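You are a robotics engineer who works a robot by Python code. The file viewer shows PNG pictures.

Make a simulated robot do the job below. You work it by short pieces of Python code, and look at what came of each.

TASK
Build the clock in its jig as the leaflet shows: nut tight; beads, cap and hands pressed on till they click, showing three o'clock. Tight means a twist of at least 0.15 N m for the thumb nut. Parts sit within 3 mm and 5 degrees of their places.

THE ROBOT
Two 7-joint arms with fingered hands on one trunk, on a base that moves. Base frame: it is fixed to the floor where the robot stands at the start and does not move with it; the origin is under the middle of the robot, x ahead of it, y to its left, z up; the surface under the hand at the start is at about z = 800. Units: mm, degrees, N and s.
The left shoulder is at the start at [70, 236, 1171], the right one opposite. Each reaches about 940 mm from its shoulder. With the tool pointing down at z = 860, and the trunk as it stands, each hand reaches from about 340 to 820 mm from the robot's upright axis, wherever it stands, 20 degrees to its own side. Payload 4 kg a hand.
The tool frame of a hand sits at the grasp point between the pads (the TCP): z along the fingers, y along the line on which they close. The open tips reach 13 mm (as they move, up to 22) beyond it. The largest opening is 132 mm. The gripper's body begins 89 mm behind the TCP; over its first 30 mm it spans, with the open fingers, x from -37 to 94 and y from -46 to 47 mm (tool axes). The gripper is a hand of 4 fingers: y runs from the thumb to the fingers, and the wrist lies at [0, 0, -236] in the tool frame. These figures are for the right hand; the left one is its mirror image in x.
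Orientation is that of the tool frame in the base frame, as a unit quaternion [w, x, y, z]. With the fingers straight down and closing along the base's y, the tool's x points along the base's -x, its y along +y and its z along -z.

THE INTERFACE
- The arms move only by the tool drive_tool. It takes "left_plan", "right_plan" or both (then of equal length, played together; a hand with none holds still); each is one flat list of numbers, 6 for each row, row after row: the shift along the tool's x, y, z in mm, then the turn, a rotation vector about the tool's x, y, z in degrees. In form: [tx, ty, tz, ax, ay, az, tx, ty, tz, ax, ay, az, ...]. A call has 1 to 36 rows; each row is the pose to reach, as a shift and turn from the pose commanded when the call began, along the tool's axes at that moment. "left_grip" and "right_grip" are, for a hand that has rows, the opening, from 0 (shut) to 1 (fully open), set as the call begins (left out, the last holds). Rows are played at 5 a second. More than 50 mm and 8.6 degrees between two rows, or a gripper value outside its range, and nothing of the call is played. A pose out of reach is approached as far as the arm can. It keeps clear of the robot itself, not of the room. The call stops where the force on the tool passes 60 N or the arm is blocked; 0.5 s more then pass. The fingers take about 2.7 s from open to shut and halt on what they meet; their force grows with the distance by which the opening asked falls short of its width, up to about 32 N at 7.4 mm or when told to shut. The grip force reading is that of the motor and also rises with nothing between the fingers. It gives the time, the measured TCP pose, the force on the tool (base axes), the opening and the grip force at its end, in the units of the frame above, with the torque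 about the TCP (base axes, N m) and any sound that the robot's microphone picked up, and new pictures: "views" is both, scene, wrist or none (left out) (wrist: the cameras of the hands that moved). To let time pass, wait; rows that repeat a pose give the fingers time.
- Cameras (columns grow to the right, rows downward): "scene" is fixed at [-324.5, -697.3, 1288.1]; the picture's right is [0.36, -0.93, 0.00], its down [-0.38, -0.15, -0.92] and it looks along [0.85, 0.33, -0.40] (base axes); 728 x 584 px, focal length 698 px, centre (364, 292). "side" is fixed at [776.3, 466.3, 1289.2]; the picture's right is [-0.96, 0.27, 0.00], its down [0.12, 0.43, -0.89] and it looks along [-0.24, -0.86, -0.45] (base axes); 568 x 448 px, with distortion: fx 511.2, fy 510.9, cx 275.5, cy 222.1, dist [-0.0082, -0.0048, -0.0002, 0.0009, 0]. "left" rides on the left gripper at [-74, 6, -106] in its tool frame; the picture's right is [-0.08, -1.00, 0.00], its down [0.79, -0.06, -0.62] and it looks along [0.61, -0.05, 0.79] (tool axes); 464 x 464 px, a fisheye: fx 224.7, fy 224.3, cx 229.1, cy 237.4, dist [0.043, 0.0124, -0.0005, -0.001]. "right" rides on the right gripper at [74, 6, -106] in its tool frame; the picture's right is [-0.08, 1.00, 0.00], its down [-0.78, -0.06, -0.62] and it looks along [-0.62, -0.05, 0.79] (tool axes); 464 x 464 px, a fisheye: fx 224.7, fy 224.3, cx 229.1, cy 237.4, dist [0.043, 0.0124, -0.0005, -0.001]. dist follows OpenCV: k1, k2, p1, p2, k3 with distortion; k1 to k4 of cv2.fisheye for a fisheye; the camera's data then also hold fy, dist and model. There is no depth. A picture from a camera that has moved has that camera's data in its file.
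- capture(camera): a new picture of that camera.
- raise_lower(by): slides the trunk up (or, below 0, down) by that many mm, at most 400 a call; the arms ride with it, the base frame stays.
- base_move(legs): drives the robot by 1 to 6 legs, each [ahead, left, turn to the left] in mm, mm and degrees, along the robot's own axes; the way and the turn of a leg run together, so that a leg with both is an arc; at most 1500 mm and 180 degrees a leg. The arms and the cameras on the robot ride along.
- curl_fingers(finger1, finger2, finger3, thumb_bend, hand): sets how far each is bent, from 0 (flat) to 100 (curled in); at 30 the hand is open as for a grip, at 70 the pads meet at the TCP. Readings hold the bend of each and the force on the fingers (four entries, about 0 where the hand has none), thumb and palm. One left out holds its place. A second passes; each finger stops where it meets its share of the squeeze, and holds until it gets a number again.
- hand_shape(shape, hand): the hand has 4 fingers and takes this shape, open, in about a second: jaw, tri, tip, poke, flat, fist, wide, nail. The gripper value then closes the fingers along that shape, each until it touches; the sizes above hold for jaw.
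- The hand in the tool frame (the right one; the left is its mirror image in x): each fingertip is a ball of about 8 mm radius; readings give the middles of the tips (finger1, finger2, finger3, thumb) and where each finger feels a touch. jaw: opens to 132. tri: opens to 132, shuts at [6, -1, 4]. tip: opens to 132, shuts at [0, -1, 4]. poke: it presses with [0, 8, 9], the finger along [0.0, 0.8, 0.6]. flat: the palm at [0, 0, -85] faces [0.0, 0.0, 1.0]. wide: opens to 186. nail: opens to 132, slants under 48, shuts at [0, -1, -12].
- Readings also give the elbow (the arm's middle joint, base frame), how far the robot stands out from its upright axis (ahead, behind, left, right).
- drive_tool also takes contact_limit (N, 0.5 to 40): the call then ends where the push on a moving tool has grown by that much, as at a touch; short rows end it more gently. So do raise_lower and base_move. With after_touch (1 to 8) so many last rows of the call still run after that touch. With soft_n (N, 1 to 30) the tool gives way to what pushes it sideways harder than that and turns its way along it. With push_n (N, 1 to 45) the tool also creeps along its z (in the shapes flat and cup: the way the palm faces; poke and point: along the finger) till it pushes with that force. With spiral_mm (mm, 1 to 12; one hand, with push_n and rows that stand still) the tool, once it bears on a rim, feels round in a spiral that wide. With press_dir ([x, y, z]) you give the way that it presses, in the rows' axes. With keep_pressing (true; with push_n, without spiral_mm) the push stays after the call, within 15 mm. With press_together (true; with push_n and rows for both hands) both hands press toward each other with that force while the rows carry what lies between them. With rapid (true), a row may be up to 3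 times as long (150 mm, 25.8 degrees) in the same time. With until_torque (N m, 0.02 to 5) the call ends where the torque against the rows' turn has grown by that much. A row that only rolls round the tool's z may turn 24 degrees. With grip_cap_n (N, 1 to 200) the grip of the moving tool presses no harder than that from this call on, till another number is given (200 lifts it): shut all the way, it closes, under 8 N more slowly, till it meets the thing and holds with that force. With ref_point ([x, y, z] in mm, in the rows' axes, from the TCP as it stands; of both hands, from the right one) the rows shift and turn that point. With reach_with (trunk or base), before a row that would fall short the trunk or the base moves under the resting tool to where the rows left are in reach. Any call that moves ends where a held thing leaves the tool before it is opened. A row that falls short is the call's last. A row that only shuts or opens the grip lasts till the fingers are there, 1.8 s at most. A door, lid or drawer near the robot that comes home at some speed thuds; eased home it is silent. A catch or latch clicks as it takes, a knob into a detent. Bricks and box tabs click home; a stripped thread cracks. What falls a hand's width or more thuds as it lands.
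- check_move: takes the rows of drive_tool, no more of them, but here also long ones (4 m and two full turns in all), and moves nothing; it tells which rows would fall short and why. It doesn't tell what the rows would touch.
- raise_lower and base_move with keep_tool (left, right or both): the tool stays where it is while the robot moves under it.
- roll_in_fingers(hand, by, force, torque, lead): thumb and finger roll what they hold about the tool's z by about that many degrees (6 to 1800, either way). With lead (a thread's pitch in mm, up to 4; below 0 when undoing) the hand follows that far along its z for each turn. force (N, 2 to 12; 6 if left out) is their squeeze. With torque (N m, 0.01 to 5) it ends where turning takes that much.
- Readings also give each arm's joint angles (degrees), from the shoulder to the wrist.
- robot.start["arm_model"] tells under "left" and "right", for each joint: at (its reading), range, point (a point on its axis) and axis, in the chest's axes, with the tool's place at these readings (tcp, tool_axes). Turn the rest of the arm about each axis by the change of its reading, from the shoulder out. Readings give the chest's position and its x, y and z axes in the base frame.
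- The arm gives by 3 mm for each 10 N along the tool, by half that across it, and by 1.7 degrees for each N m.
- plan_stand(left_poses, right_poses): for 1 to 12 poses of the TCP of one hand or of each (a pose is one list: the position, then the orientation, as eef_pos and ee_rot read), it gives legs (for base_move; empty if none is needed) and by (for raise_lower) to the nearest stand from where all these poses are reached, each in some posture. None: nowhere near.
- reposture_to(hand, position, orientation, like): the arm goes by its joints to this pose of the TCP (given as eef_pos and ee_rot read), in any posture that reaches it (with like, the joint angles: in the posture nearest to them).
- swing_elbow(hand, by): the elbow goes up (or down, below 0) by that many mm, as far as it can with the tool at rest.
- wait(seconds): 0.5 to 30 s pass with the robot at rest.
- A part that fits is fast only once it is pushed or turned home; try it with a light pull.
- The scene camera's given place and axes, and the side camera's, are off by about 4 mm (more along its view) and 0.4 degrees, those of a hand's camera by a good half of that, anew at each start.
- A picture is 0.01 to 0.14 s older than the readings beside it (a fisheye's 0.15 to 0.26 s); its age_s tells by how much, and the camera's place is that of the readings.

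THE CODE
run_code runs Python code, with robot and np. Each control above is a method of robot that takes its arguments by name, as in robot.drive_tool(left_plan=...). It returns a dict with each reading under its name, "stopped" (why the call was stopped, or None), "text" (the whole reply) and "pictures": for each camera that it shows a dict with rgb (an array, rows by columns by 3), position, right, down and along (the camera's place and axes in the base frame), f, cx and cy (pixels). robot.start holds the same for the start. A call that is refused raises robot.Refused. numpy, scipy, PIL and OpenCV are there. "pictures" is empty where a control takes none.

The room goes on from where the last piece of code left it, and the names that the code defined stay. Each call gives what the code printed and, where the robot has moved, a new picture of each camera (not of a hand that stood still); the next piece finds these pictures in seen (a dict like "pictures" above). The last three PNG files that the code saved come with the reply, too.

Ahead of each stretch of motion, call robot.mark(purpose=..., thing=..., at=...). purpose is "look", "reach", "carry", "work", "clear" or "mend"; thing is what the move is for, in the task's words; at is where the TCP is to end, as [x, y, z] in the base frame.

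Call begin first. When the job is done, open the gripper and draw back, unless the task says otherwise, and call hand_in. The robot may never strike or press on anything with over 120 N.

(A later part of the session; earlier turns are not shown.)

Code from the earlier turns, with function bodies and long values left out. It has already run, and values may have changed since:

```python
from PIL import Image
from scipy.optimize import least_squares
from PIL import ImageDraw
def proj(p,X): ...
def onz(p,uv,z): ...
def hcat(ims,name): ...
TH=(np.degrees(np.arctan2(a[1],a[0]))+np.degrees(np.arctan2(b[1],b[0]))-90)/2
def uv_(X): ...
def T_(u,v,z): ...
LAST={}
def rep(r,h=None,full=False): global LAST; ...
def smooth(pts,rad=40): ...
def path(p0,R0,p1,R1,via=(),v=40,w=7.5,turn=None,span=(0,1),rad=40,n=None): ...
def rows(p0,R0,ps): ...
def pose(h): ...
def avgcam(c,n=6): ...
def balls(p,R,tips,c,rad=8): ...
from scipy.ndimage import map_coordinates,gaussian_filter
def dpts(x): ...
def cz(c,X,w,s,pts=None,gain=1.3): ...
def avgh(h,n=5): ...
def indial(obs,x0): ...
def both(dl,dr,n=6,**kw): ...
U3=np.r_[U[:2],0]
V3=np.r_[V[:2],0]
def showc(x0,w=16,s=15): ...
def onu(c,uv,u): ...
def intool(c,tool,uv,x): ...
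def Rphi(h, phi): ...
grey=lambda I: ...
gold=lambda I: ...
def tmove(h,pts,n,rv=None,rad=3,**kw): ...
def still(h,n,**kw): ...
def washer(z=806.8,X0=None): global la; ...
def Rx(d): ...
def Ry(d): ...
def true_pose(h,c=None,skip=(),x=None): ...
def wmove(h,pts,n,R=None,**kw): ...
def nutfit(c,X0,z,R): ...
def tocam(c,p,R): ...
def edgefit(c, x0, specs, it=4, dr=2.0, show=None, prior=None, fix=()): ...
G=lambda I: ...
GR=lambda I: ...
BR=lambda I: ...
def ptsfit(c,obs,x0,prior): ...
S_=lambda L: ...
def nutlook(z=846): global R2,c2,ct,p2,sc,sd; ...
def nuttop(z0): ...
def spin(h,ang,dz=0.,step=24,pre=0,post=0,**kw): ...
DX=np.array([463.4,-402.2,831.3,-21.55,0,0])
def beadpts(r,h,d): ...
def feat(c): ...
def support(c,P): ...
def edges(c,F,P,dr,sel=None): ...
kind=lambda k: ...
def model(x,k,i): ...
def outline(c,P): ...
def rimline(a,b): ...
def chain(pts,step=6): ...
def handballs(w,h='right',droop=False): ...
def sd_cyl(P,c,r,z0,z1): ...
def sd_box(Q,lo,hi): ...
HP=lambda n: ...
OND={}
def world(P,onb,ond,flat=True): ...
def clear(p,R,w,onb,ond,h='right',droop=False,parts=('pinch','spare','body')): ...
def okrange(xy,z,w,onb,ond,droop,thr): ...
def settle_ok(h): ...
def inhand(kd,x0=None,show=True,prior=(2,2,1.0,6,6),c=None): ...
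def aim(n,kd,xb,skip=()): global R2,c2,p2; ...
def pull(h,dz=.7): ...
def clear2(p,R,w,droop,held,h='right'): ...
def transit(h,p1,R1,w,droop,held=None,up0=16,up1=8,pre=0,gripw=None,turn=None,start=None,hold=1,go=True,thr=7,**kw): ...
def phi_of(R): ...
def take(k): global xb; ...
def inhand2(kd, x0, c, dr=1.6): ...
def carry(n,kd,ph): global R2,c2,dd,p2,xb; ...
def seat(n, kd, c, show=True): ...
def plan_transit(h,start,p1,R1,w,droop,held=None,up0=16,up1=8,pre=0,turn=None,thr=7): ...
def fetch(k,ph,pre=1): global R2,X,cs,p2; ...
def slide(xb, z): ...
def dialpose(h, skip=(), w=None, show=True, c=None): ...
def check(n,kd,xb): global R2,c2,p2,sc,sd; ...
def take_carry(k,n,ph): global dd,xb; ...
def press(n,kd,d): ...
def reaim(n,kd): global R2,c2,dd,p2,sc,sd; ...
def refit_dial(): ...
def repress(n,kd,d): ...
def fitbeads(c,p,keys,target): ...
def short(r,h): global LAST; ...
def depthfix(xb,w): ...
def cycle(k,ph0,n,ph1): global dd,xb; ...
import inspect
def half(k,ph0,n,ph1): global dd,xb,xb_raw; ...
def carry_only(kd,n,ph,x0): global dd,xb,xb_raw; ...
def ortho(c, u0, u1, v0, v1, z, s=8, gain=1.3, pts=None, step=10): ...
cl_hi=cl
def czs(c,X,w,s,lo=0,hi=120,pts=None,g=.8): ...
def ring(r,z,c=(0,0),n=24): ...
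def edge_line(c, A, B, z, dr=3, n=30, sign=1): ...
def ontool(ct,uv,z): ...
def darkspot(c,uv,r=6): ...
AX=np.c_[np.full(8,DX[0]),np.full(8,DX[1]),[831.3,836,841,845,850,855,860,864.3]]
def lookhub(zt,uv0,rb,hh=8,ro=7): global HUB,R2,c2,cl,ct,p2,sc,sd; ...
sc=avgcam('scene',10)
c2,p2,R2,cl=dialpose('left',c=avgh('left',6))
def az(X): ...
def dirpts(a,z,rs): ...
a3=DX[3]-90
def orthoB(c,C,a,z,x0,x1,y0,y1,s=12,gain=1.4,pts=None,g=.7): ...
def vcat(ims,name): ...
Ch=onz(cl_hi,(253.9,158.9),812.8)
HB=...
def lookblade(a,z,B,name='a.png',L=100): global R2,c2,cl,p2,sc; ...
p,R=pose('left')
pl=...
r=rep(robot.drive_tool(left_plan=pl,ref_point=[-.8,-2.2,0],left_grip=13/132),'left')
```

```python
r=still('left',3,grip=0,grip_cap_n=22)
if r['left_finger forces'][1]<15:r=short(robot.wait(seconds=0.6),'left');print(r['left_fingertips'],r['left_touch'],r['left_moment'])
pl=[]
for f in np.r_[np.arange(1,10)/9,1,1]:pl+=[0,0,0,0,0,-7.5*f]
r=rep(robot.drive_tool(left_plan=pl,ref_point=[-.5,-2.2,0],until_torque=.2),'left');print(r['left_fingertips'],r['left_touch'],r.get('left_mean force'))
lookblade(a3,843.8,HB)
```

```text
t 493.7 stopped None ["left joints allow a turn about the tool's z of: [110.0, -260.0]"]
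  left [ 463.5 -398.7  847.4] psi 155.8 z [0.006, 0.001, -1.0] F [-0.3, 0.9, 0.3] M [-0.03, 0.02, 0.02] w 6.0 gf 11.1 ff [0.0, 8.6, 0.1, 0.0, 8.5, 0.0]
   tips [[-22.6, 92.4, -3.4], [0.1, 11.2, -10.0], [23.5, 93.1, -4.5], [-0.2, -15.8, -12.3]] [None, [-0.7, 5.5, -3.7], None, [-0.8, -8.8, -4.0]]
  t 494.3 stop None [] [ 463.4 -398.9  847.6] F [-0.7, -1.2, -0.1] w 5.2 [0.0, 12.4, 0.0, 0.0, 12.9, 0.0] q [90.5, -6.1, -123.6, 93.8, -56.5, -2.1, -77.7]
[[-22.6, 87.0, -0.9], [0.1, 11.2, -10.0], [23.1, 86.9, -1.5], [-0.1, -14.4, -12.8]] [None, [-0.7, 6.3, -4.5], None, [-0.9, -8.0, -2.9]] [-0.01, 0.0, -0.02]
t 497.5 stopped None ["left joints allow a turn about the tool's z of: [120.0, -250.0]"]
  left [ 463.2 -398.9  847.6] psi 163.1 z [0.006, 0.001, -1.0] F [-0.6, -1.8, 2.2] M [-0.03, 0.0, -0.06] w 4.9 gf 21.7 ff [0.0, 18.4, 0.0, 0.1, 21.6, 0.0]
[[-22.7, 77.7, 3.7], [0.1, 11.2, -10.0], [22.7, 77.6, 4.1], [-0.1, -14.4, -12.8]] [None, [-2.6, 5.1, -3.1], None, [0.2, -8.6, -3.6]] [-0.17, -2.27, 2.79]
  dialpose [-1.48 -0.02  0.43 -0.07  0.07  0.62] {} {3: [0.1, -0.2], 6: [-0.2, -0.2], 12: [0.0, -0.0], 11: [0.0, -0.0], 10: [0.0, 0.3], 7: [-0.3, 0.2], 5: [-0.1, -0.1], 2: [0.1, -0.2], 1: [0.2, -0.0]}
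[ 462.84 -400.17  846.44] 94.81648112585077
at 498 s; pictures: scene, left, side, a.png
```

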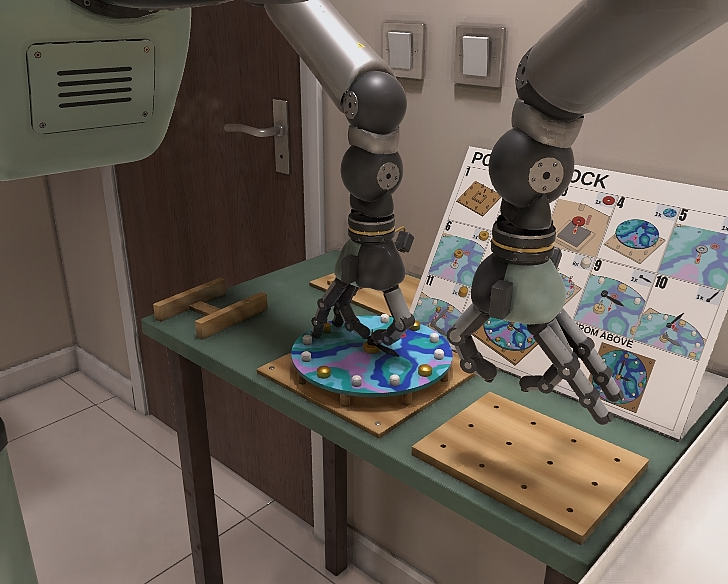

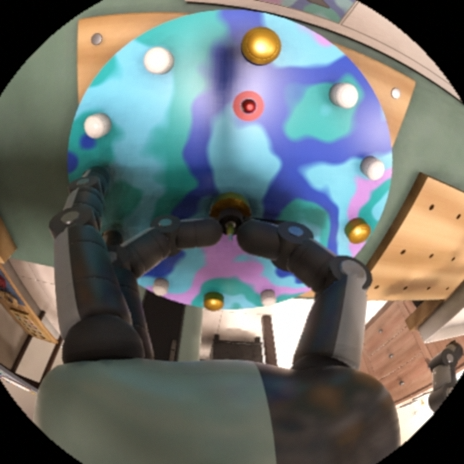

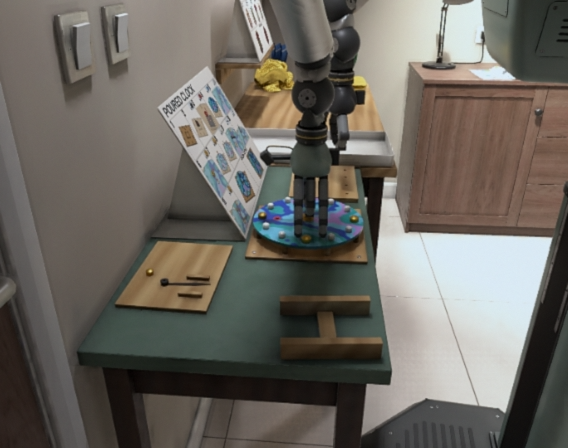

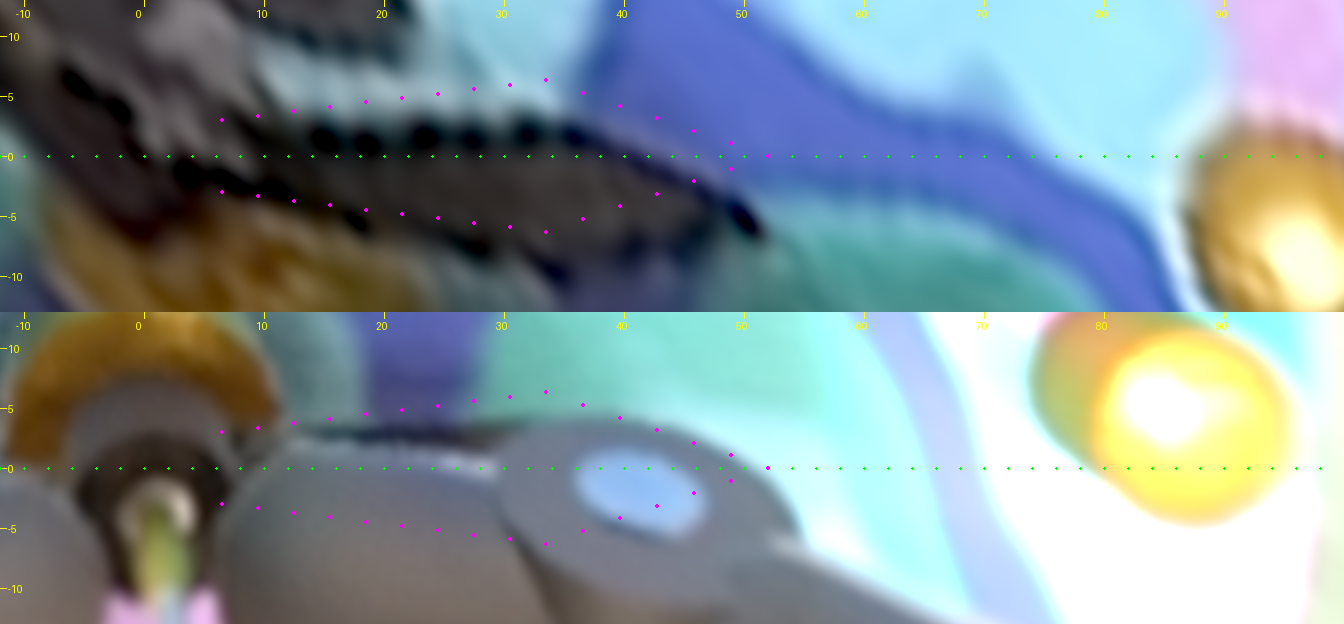

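```python
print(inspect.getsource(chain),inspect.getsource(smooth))
def openballs(h='right'):
    H=handballs(8,h);th=chain([((0,-76,4),10.5),((0,-77,-20),10.5),((0,-72,-50),11),((0,-35,-100),12)]);f2=chain([((0,74,5),9.5),((0,74,-18),9.5),((0,62,-50),10),((0,35,-95),10)])
    return np.r_[th,f2,H['spare'],H['body']]
pL,RL=p2.copy(),R2.copy()
HLb=np.concatenate(list(handballs(5,'left',True).values()));PLb=pL+HLb[:,:3]@RL.T
def holdpose(ang,r,tilt,z):
    R=Rphi('r',ang)@Rx(tilt);X=T_(577.1+r*np.cos(np.radians(ang)),-207.5+r*np.sin(np.radians(ang)),z)
    return X-R@[0,-76,4],R
def clr(p,R,skip=0):
    B=openballs();P=p+B[:,:3]@R.T
    dd_=np.linalg.norm(P[:,None]-PLb[None],axis=2)-B[:,3,None]-HLb[None,:,3];i,j=np.unravel_index(dd_.argmin(),dd_.shape)
    w=min((float((d-B[:,3])[skip:].min()),k) for k,d in world(P,set(),OND).items() if k!='dial')
    return round(float(dd_.min()),1),B[i,:3].round().tolist(),HLb[j,:3].round().tolist(),w
p0,R0=pose('right')
for ang,r_,tilt in[(208,36,15),(208,36,-15),(215,36,15),(208,40,20),(200,34,20),(215,40,18)]:
    p1,R1=holdpose(ang,r_,tilt,841.5);print(ang,r_,tilt,uv_(p1),'lean',uv_(-R1[:,2]),clr(p1,R1))
    print('   ',robot.check_move(right_plan=rows(p0,R0,[(p1+[0,0,50],R1),(p1,R1)]))['text'][:400])
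```

```text
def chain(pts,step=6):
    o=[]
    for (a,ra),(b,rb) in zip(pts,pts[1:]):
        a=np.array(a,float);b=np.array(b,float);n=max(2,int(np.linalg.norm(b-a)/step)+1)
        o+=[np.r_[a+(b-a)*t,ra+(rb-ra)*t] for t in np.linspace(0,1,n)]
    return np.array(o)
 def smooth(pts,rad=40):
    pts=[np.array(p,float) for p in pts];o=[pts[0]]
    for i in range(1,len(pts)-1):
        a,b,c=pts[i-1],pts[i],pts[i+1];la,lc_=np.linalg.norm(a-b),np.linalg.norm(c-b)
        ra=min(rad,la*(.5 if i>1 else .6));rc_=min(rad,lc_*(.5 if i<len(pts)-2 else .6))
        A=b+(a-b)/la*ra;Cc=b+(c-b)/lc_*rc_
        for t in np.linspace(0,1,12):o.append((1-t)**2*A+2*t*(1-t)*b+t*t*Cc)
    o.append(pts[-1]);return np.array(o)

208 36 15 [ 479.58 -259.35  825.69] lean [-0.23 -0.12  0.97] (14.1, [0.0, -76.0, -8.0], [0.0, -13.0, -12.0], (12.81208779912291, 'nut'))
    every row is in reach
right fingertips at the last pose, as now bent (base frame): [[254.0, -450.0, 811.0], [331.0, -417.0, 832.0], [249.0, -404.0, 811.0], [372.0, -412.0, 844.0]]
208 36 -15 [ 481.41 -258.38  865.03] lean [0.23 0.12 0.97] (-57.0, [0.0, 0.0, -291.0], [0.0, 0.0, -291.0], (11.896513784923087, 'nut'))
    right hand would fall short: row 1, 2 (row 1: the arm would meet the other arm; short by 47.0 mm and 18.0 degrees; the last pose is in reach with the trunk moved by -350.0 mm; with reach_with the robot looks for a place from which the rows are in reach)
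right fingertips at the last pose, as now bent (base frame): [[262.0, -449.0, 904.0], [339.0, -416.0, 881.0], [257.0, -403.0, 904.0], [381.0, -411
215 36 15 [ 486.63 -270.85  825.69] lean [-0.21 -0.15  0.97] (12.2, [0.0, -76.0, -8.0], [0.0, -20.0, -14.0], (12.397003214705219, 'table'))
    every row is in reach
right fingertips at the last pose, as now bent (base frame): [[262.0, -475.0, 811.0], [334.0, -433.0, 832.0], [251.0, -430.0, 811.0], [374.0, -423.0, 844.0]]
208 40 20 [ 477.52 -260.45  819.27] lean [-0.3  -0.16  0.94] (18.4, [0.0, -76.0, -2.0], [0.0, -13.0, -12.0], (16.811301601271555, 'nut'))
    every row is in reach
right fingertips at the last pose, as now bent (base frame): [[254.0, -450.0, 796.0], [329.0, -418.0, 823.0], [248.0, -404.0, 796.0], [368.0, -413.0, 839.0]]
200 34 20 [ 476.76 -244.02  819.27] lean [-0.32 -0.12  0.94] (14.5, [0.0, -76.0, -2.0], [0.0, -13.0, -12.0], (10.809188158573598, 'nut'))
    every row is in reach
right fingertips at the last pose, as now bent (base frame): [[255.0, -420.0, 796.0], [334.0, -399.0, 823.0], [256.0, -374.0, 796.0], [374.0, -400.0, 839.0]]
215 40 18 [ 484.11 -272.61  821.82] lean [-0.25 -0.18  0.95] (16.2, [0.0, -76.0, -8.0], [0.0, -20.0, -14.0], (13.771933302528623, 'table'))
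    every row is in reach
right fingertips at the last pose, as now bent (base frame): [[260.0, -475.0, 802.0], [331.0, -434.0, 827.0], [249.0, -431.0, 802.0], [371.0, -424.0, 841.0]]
at 498 s; pictures: scene, side
```

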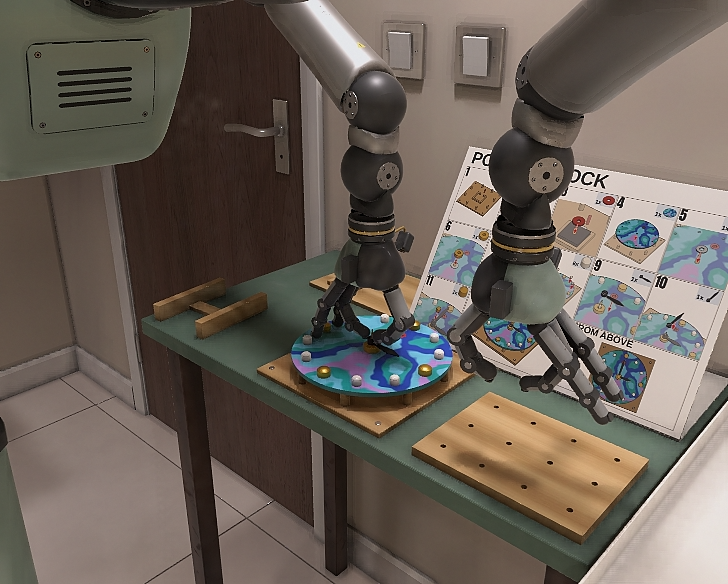

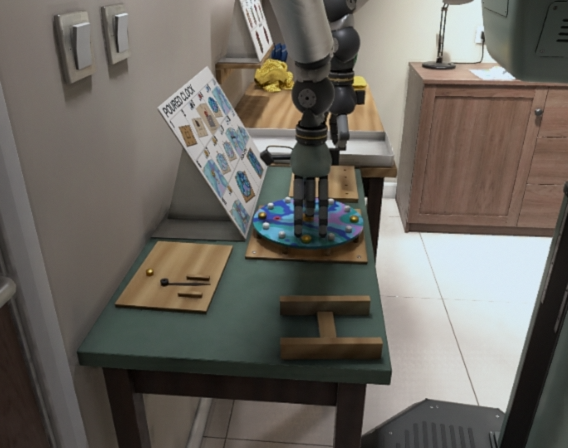

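```python
p0,R0=pose('right');p1,R1=holdpose(207,37,16,850.);pv,_=holdpose(207,62,16,900.)
ps=path(p0,R0,p1,R1,[pv],8,3,span=(0,.75),rad=30)
cs_=[clr(p,R) for p,R in ps];print(min(c[0] for c in cs_),min(c[3] for c in cs_))
ps=path(p0,R0,p1,R1,[pv],24,7,span=(0,.75),rad=30);A={'right_plan':rows(p0,R0,ps)};t=robot.check_move(**A)['text'];print(len(ps),t)
assert t.startswith('every') and min(c[0] for c in cs_)>10 and min(c[3] for c in cs_)[0]>8
robot.mark(purpose='mend',thing='dial',at=(p1-[0,0,9]).round(1).tolist())
r=rep(robot.drive_tool(**A,right_grip=1.0,grip_cap_n=200));print(r['right_fingertips'],r['right_joint angles'])
p,R=pose('right');T=np.array(r['right_fingertips']);print([uv_(p+R@t_).round(1) for t_ in T])
sc=avgcam('scene',4);hcat([cz(sc,np.r_[DX[:2],880],100,5,gain=1.4,pts=balls(p,R,[T[3]],sc,10))],'a.png')
```

```text
13.4 (15.419036898406393, 'nut')
16 every row is in reach
right fingertips at the last pose, as now bent (base frame): [[253.0, -446.0, 817.0], [330.0, -415.0, 838.0], [248.0, -400.0, 816.0], [371.0, -411.0, 851.0]]
t 501.7 stopped None ["right joints allow a turn about the tool's z of: [220.0, -140.0]"]
  left [ 463.1 -398.7  847.6] psi 163.1 z [0.006, 0.001, -1.0] F [0.9, -2.2, 2.8] M [0.0, 0.0, -0.05] w 4.9 gf 22.3 ff [0.1, 18.4, 0.0, 0.0, 22.2, 0.0]
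  right [ 352.5 -411.5  832.7] psi 275.7 z [0.272, 0.029, -0.962] F [0.6, 0.8, 0.4] M [-0.02, 0.03, -0.03] w 131.6 gf 0.0 ff [0.0, 0.1, 0.1, 0.1, 0.0, 0.0]
[[23.8, 102.8, -11.8], [-0.3, 74.0, 5.1], [-23.2, 102.5, -11.5], [0.1, -75.8, 3.6]] [73.0, 39.5, -121.1, 132.7, -51.7, -50.0, -44.2]
[array([ 395.1, -324.9,  814.6]), array([ 413. , -288.8,  806.3]), array([ 374.1, -282.9,  814.5]), array([ 541.3, -224.1,  848.7])]
at 502 s; pictures: scene, right, side, a.png
```

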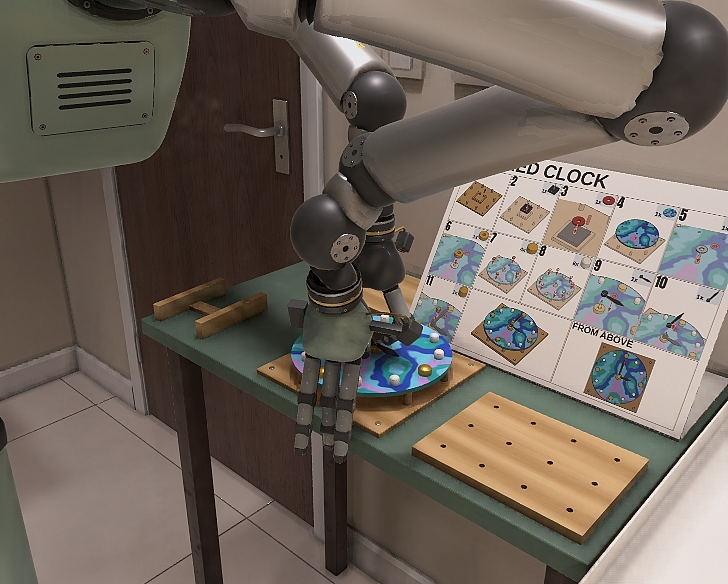

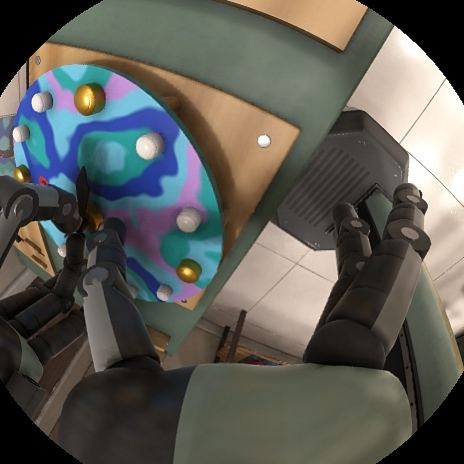

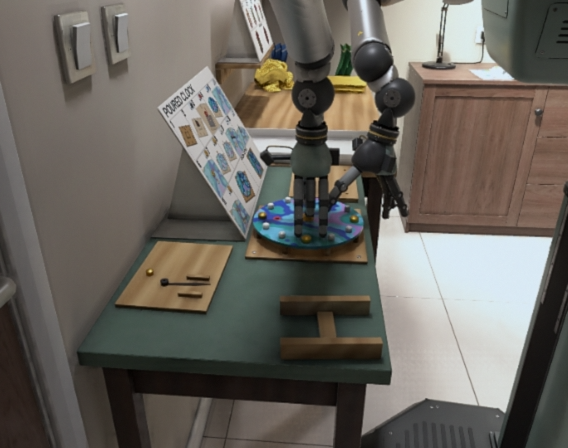

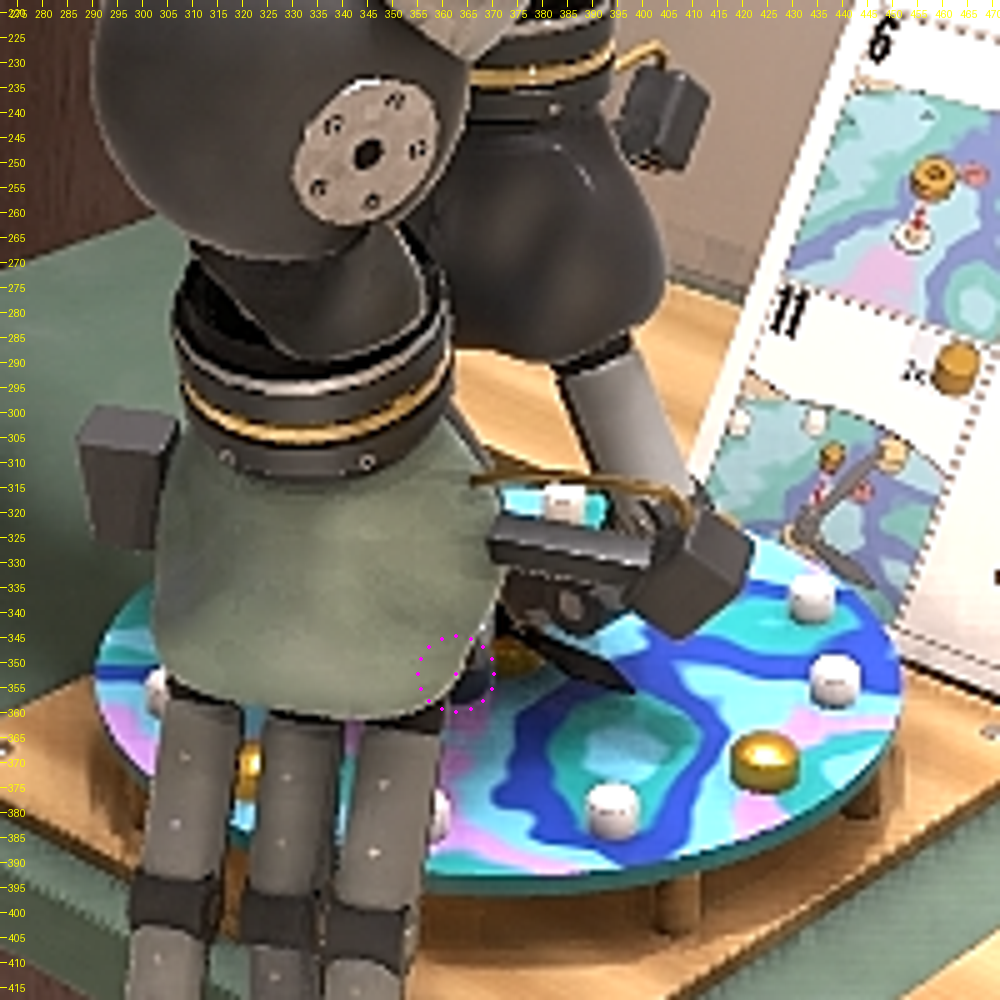

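```python
p,R=pose('right');inw=(U3*np.cos(np.radians(25))+V3*np.sin(np.radians(25)))*4
r=wmove('right',[inw+[0,0,-3],inw+[0,0,-12]],7,R=R,rad=2,contact_limit=3);print(r['right_touch'] if 'right_touch' in r else None)
pd=(R.T@np.array([0,0,-1.])).round(3).tolist();print(pd)
if r['stopped']:
    r=rep(robot.drive_tool(right_plan=[0.]*6*6,push_n=16,press_dir=pd,keep_pressing=True));print(r['right_fingertips'],r.get('right_touch'),r.get('right_mean force'))
p,R=pose('right');T=np.array(r['right_fingertips']);print([uv_(p+R@t_).round(1) for t_ in T])
```

```text
t 503.3 stopped None ["right joints allow a turn about the tool's z of: [230.0, -130.0]"]
  right [ 356.4 -413.5  823.2] psi 275.8 z [0.272, 0.029, -0.962] F [-1.0, 0.9, 1.3] M [0.01, -0.13, -0.02] w 131.7 gf 0.0 ff [0.0, 0.0, 0.0, 0.1, 1.5, 0.0]
   tips [[23.8, 102.8, -11.8], [-0.3, 74.0, 5.1], [-23.2, 102.5, -11.5], [0.1, -75.8, 3.6]] [None, None, None, [0.4, -73.7, 10.9]]
[None, None, None, [0.4, -73.7, 10.9]]
[0.003, 0.273, 0.962]
[array([ 400.1, -324.5,  806. ]), array([ 418. , -288.3,  797.7]), array([ 379.1, -282.4,  805.9]), array([ 546.2, -223.5,  840.2])]
at 503 s; pictures: scene, right, side
```

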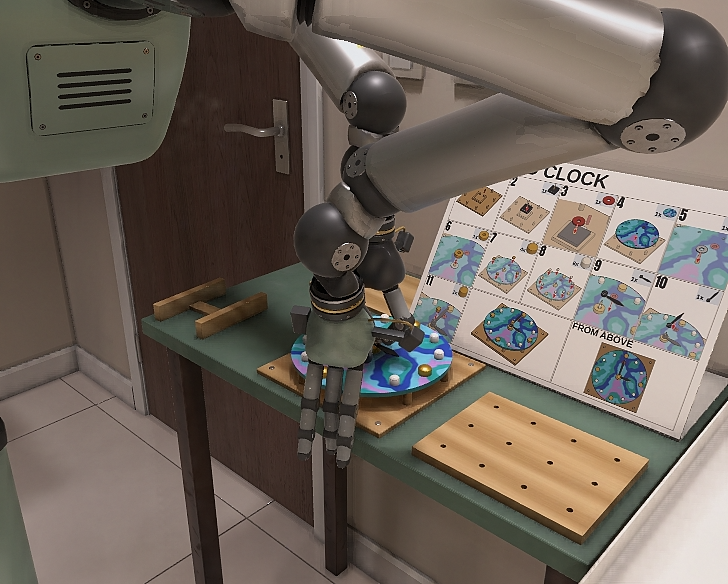

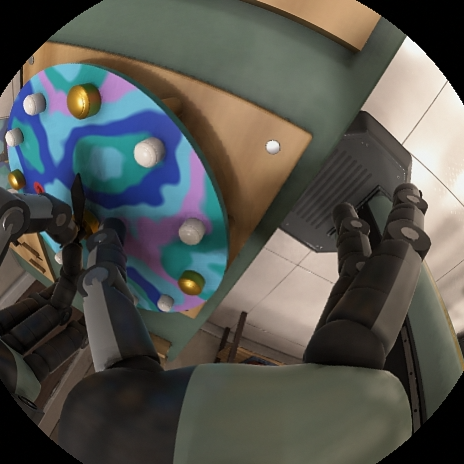

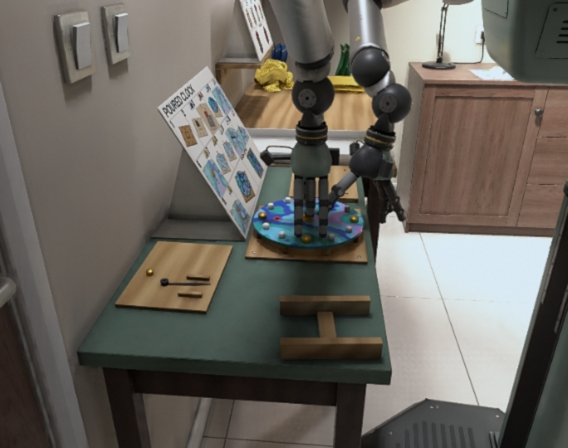

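```python
p,R=pose('right');r=wmove('right',[[0,0,-8.]],7,R=R,contact_limit=16)
r=rep(robot.wait(seconds=0.5));print(r['right_fingertips'],r.get('right_touch'),r.get('right_mean force'),r.get('left_mean force'))
p,R=pose('right');T=np.array(r['right_fingertips']);print([uv_(p+R@t_).round(1) for t_ in T])
```

```text
t 505.2 stopped None ["right joints allow a turn about the tool's z of: [240.0, -130.0]"]
  right [ 356.8 -411.4  817.9] psi 275.6 z [0.299, 0.03, -0.954] F [-2.9, -1.0, 11.7] M [0.09, -0.92, -0.06] w 132.1 gf 0.1 ff [0.0, 0.0, 0.1, 0.0, 12.0, 0.0]
   tips [[23.8, 102.8, -11.8], [-0.3, 74.0, 5.1], [-23.2, 102.5, -11.5], [0.6, -77.6, 3.6]] [None, None, None, [-0.9, -75.9, 9.4]]
t 505.7 stopped None []
  left [ 463.1 -398.7  847.6] psi 163.2 z [0.004, 0.001, -1.0] F [0.5, -2.6, 2.6] M [-0.01, 0.03, 0.0] w 4.9 gf 21.7 ff [0.0, 18.2, 0.0, 0.0, 22.2, 0.0]
  right [ 358.1 -411.4  817.7] psi 275.6 z [0.303, 0.032, -0.952] F [-1.6, -0.9, 12.4] M [0.13, -0.95, -0.05] w 132.1 gf 0.2 ff [0.1, 0.0, 0.0, 0.0, 12.9, 0.0]
[[23.8, 102.8, -11.8], [-0.3, 74.0, 5.1], [-23.2, 102.5, -11.5], [0.2, -77.3, 2.6]] [None, None, None, [0.3, -75.3, 9.1]] [-2.28, -1.41, 12.51] [0.5, -3.03, 2.05]
[array([ 402. , -321.2,  798.2]), array([ 420.3, -285.1,  790.9]), array([ 381.3, -279. ,  798.1]), array([ 548.8, -221.3,  839.1])]
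at 506 s; pictures: scene, right, side
```

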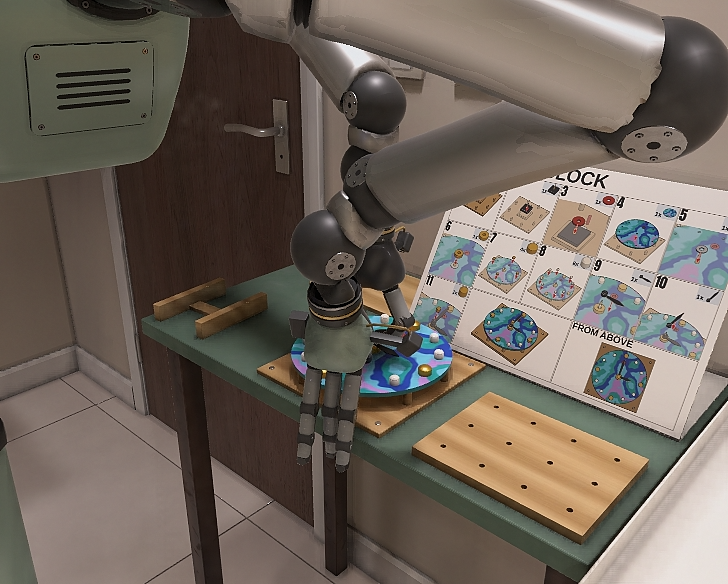

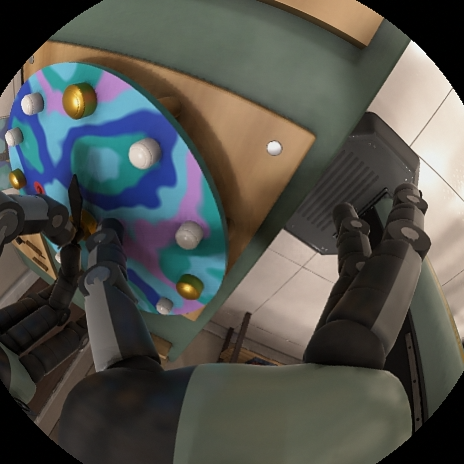

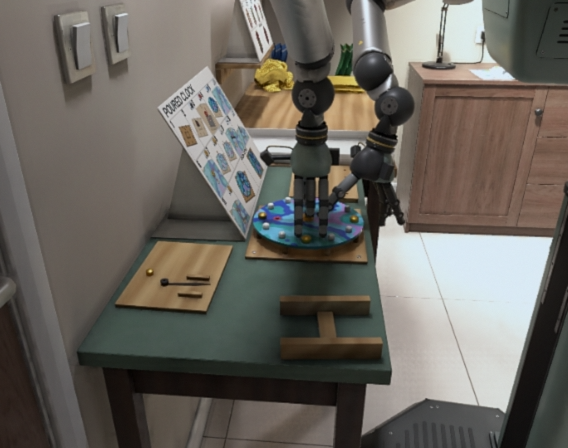

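```python
p,R=pose('left');robot.mark(purpose='mend',thing='hour hand',at=(p+[0,0,10]).round(1).tolist())
pl=[]
for z in (1,2,3,4,5,5,5):pl+=[0,0,-z,0,0,0]
r=rep(robot.drive_tool(left_plan=pl));print(r['left_fingertips'],r.get('left_touch'),r.get('left_mean force'),r.get('right_mean force'))
cl=avgh('left',4);cr=avgh('right',4);C=np.r_[DX[:2],848]
hcat([czs(cl,C,40,8,hi=160),czs(cr,C,40,8,hi=160)],'b.png')
```

```text
t 507.3 stopped None ["left joints allow a turn about the tool's z of: [120.0, -250.0]", 'heard: pop']
  left [ 462.3 -399.4  851.1] psi 163.2 z [0.004, 0.001, -1.0] F [0.3, 0.5, -0.8] M [-0.03, 0.02, -0.04] w 3.8 gf 22.3 ff [0.0, 18.9, 0.1, 0.0, 19.5, 0.1]
  right [ 358.7 -409.9  819.6] psi 275.6 z [0.305, 0.027, -0.952] F [-0.5, -1.2, 12.9] M [0.07, -0.99, -0.04] w 132.1 gf 0.1 ff [0.0, 0.0, 0.0, 0.0, 13.3, 0.0]
[[-22.7, 77.7, 3.7], [0.1, 11.2, -10.0], [22.7, 77.6, 4.1], [-0.1, -14.4, -12.8]] [None, [-2.8, 5.9, -2.9], None, [1.2, -7.9, -3.2]] [-0.09, -0.53, 0.33] [-0.44, -1.1, 13.1]
at 507 s; pictures: scene, left, side, b.png
```

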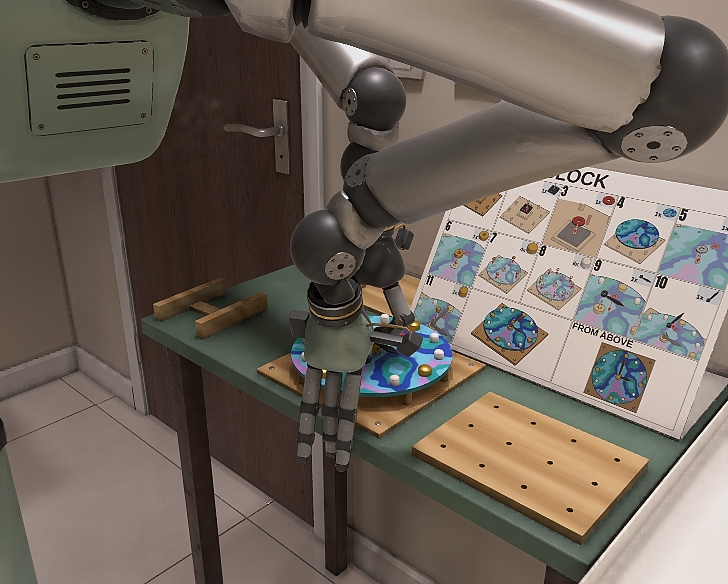

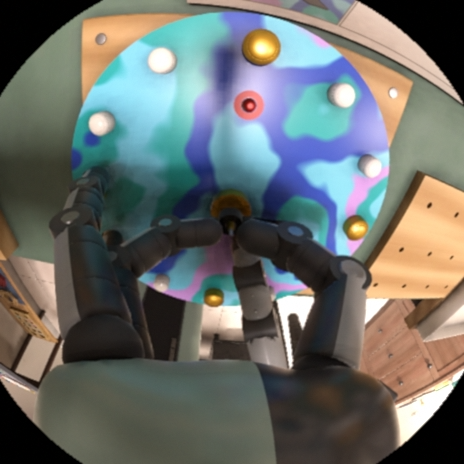

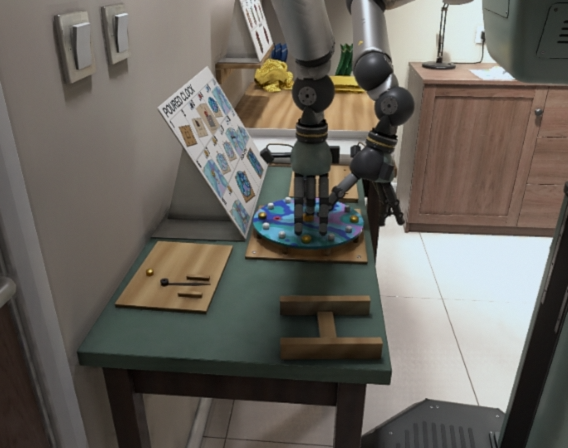

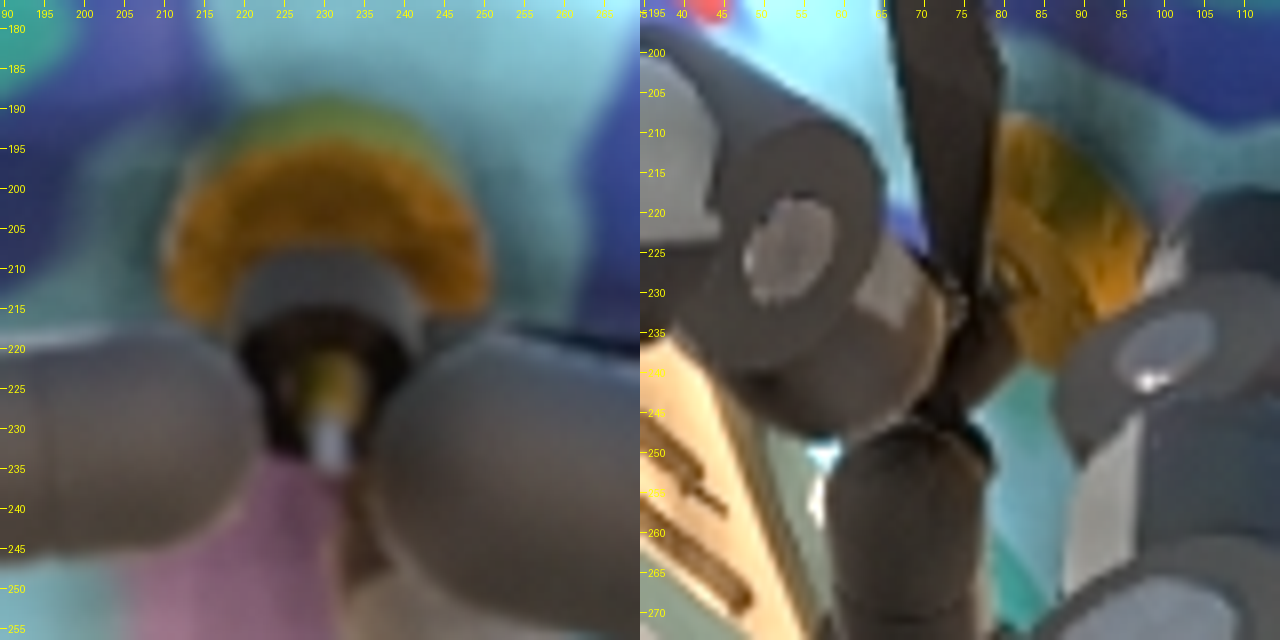

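```python
c2,p2,R2,cl=dialpose('left',c=avgh('left',6));print(p2,phi_of(R2))
c3,p3,R3,cr=dialpose('right',c=avgh('right',6));sc=avgcam('scene',8)
zb=848.2
vcat([orthoB(sc,DX+[.15,-.45,0,0,0,0],a3,zb,-12,100,-13,13,pts=HB,gain=1.2),orthoB(c2,DX,a3,zb,-12,100,-13,13,pts=HB,gain=2),orthoB(c3,DX,a3,zb,-12,100,-13,13,pts=HB,gain=1.5)],'a.png')
print(uv_(c3['position']),uv_(c2['position']))
```

```text
dialpose [ 0.66  0.17 -1.18 -0.    0.08  0.55] {} {3: [0.1, -0.2], 6: [-0.2, -0.3], 12: [0.0, -0.0], 11: [-0.0, 0.0], 10: [0.1, 0.4], 7: [-0.5, 0.1], 2: [0.1, -0.2], 1: [0.2, -0.0]}
[ 462.76 -399.81  850.48] 95.00993836445866
  dialpose [-1.07 -2.09 -0.22 -0.05  0.01  0.74] {} {3: [0.1, -0.0], 6: [-0.0, 0.0], 12: [0.0, 0.2], 7: [-0.5, -0.1], 5: [0.1, 0.0], 4: [0.2, -0.1], 2: [-0.1, 0.1], 1: [0.1, -0.0]}
[ 482.94 -340.95  917.56] [ 647.16 -195.31  956.6 ]
at 507 s; pictures: a.png
```

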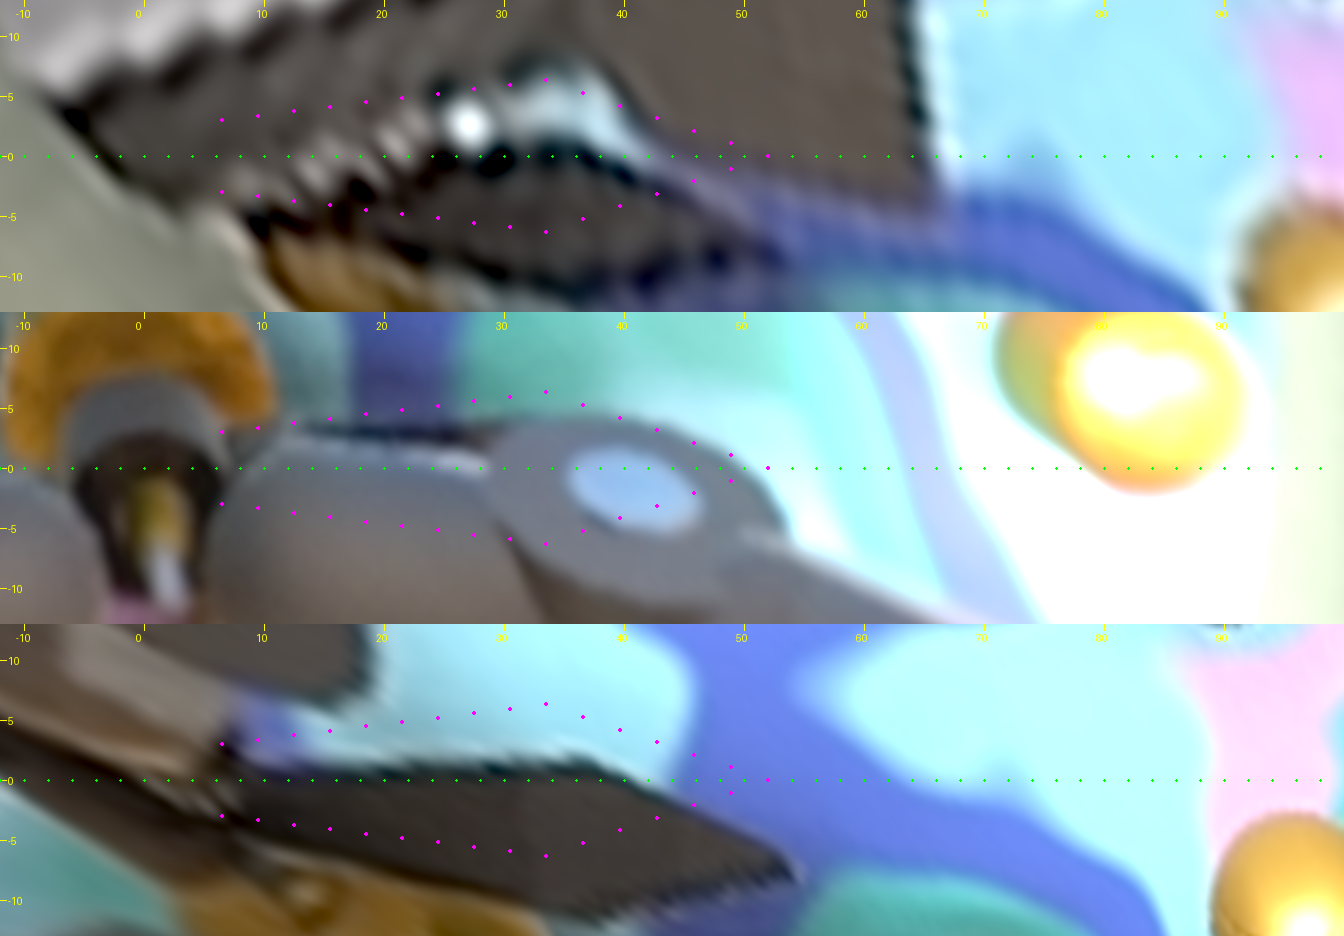

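```python
print({k:v for k,v in LAST.items() if 'bend' in k or 'finger' in k.lower()})
def blade_edges(c,C,a,z,xs,hw,dr=4.5,both=(1,-1),off=lambda x:0):
    # dark blade on brighter ground: edge points in (x,y) of frame a on plane z
    e1=np.array([np.cos(np.radians(a)),np.sin(np.radians(a)),0]);e2=np.cross([0,0,1],e1);S=c['rgb'].astype(float).max(2);o=[]
    for x in xs:
        for s in both:
            yy=off(x)+s*np.linspace(max(hw(x)-dr,.2),hw(x)+dr,90);X=np.r_[C[:2],z]+x*e1+yy[:,None]*e2;q=proj(c,X)
            I=map_coordinates(S,[q[:,1],q[:,0]],order=3,mode='nearest');g=np.convolve(np.gradient(I),np.ones(7)/7,'same');i=g[4:-4].argmax()+4
            w=np.clip(g-.6*g[i],0,None)*(np.abs(np.arange(90)-i)<14)
            if g[i]>.5:o.append((x,(w*yy).sum()/w.sum(),s))
    return np.array(o)
hwH=lambda x:np.interp(x,[6.5,34.5,52.5],[2.8,6.2,0])
def centreline(E):
    o=[]
    for x in np.unique(E[:,0]):
        e=E[E[:,0]==x]
        if len(e)==2:o.append((x,e[:,1].mean(),abs(e[0,1]-e[1,1])/2))
    o=np.array(o);s=least_squares(lambda k:o[:,1]-k[0]-k[1]*o[:,0],[0,0],loss='soft_l1',f_scale=.15).x
    return o,np.degrees(np.arctan(s[1])),s[0]
for z in(846,846.5,847,848):
    E=blade_edges(c3,DX,a3,z,np.arange(20,50,1.5),hwH,dr=3.5,off=lambda x:-.105*x-(z-846.3));o,ang,y0=centreline(E);print(z,len(o),'angle %.2f offset %.2f'%(ang,y0))
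print(o.round(2).tolist())
```

```text
{'left_bend': [26.0, 73.0, 26.0, 88.0], 'left_finger forces': [0.0, 18.9, 0.1, 0.0, 19.5, 0.1], 'left_fingertips': [[-22.7, 77.7, 3.7], [0.1, 11.2, -10.0], [22.7, 77.6, 4.1], [-0.1, -14.4, -12.8]], 'right_bend': [1.0, 30.0, 1.0, 30.0], 'right_finger forces': [0.0, 0.0, 0.0, 0.0, 13.3, 0.0], 'right_fingertips': [[23.8, 102.8, -11.8], [-0.3, 74.0, 5.1], [-23.2, 102.5, -11.5], [-0.9, -76.7, 3.1]]}
846 20 angle -6.88 offset 1.79
846.5 20 angle -6.50 offset 1.06
847 20 angle -7.11 offset 0.79
848 20 angle -6.84 offset -0.49
[[20.0, -3.18, 4.77], [21.5, -3.02, 5.28], [23.0, -3.3, 5.31], [24.5, -3.46, 5.42], [26.0, -3.53, 5.53], [27.5, -3.6, 5.83], [29.0, -4.01, 5.94], [30.5, -4.02, 6.34], [32.0, -4.33, 6.45], [33.5, -4.58, 6.69], [35.0, -4.75, 6.8], [36.5, -4.77, 7.07], [38.0, -4.94, 6.4], [39.5, -5.33, 6.3], [41.0, -5.15, 5.22], [42.5, -5.85, 5.37], [44.0, -5.87, 4.56], [45.5, -5.94, 3.95], [47.0, -6.34, 3.56], [48.5, -5.94, 2.54]]
at 507 s; pictures: none, as the robot has not moved
```

```python
r=rep(robot.curl_fingers(finger1=1,finger3=1,hand='left'),'left');print(r['left_bend'],r['left_fingertips'],r.get('left_touch'))
def bladeang(zb,name='a.png'):
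    global c2,p2,R2,cl,c3,p3,R3,cr,sc
    c2,p2,R2,cl=dialpose('left',c=avgh('left',6),show=False);print('  left',p2,phi_of(R2),'shaft in tool',R2.T@(np.r_[DX[:2],p2[2]+3.5]-p2))
    c3,p3,R3,cr=dialpose('right',c=avgh('right',6),show=False);sc=avgcam('scene',8)
    vcat([orthoB(sc,DX+[.15,-.45,0,0,0,0],a3,zb,-12,100,-13,13,pts=HB,gain=1.2),orthoB(c2,DX,a3,zb,-12,100,-13,13,pts=HB,gain=2),orthoB(c3,DX,a3,zb,-12,100,-13,13,pts=HB,gain=1.5)],name)
if r['left_finger forces'][1]>5:
    pl=[]
    for f in (.15,.4,.65,.88,1,1):pl+=[0,0,0,0,0,-5.3*f]
    r=rep(robot.drive_tool(left_plan=pl,ref_point=[-.8,-2.,0]),'left');print(r['left_bend'],r['left_fingertips'],r.get('left_touch'),r.get('left_mean force'))
bladeang(846.7)
```

```text
t 508.3 stopped None []
  left [ 462.3 -399.4  851.1] psi 163.2 z [0.004, 0.001, -1.0] F [0.3, -0.1, -0.1] M [0.03, 0.01, 0.0] w 104.2 gf 19.3 ff [0.0, 18.9, 0.0, 0.1, 19.3, 0.1]
[1.0, 73.0, 2.0, 88.0] [[-22.5, 103.3, -11.5], [0.1, 11.2, -10.0], [22.6, 101.7, -12.5], [-0.1, -14.4, -12.8]] [None, [-3.3, 5.7, -3.3], None, [0.0, -8.8, -3.1]]
t 509.8 stopped None ["left joints allow a turn about the tool's z of: [120.0, -250.0]"]
  left [ 462.2 -399.5  851.3] psi 168.4 z [0.002, -0.002, -1.0] F [-0.2, -1.2, -0.9] M [0.02, -0.02, -0.03] w 104.4 gf 18.8 ff [0.0, 18.7, 0.0, 0.0, 19.5, 0.1]
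[0.0, 73.0, 0.0, 88.0] [[-22.5, 103.3, -11.5], [0.1, 11.2, -10.0], [23.0, 103.6, -12.1], [-0.1, -14.4, -12.8]] [None, [-3.4, 5.4, -2.6], None, [-0.6, -8.1, -2.9]] None
  left [ 462.73 -399.96  850.56] 100.27090779286709 shaft in tool [-0.93 -1.66 -3.5 ]
at 510 s; pictures: scene, left, side, a.png
```

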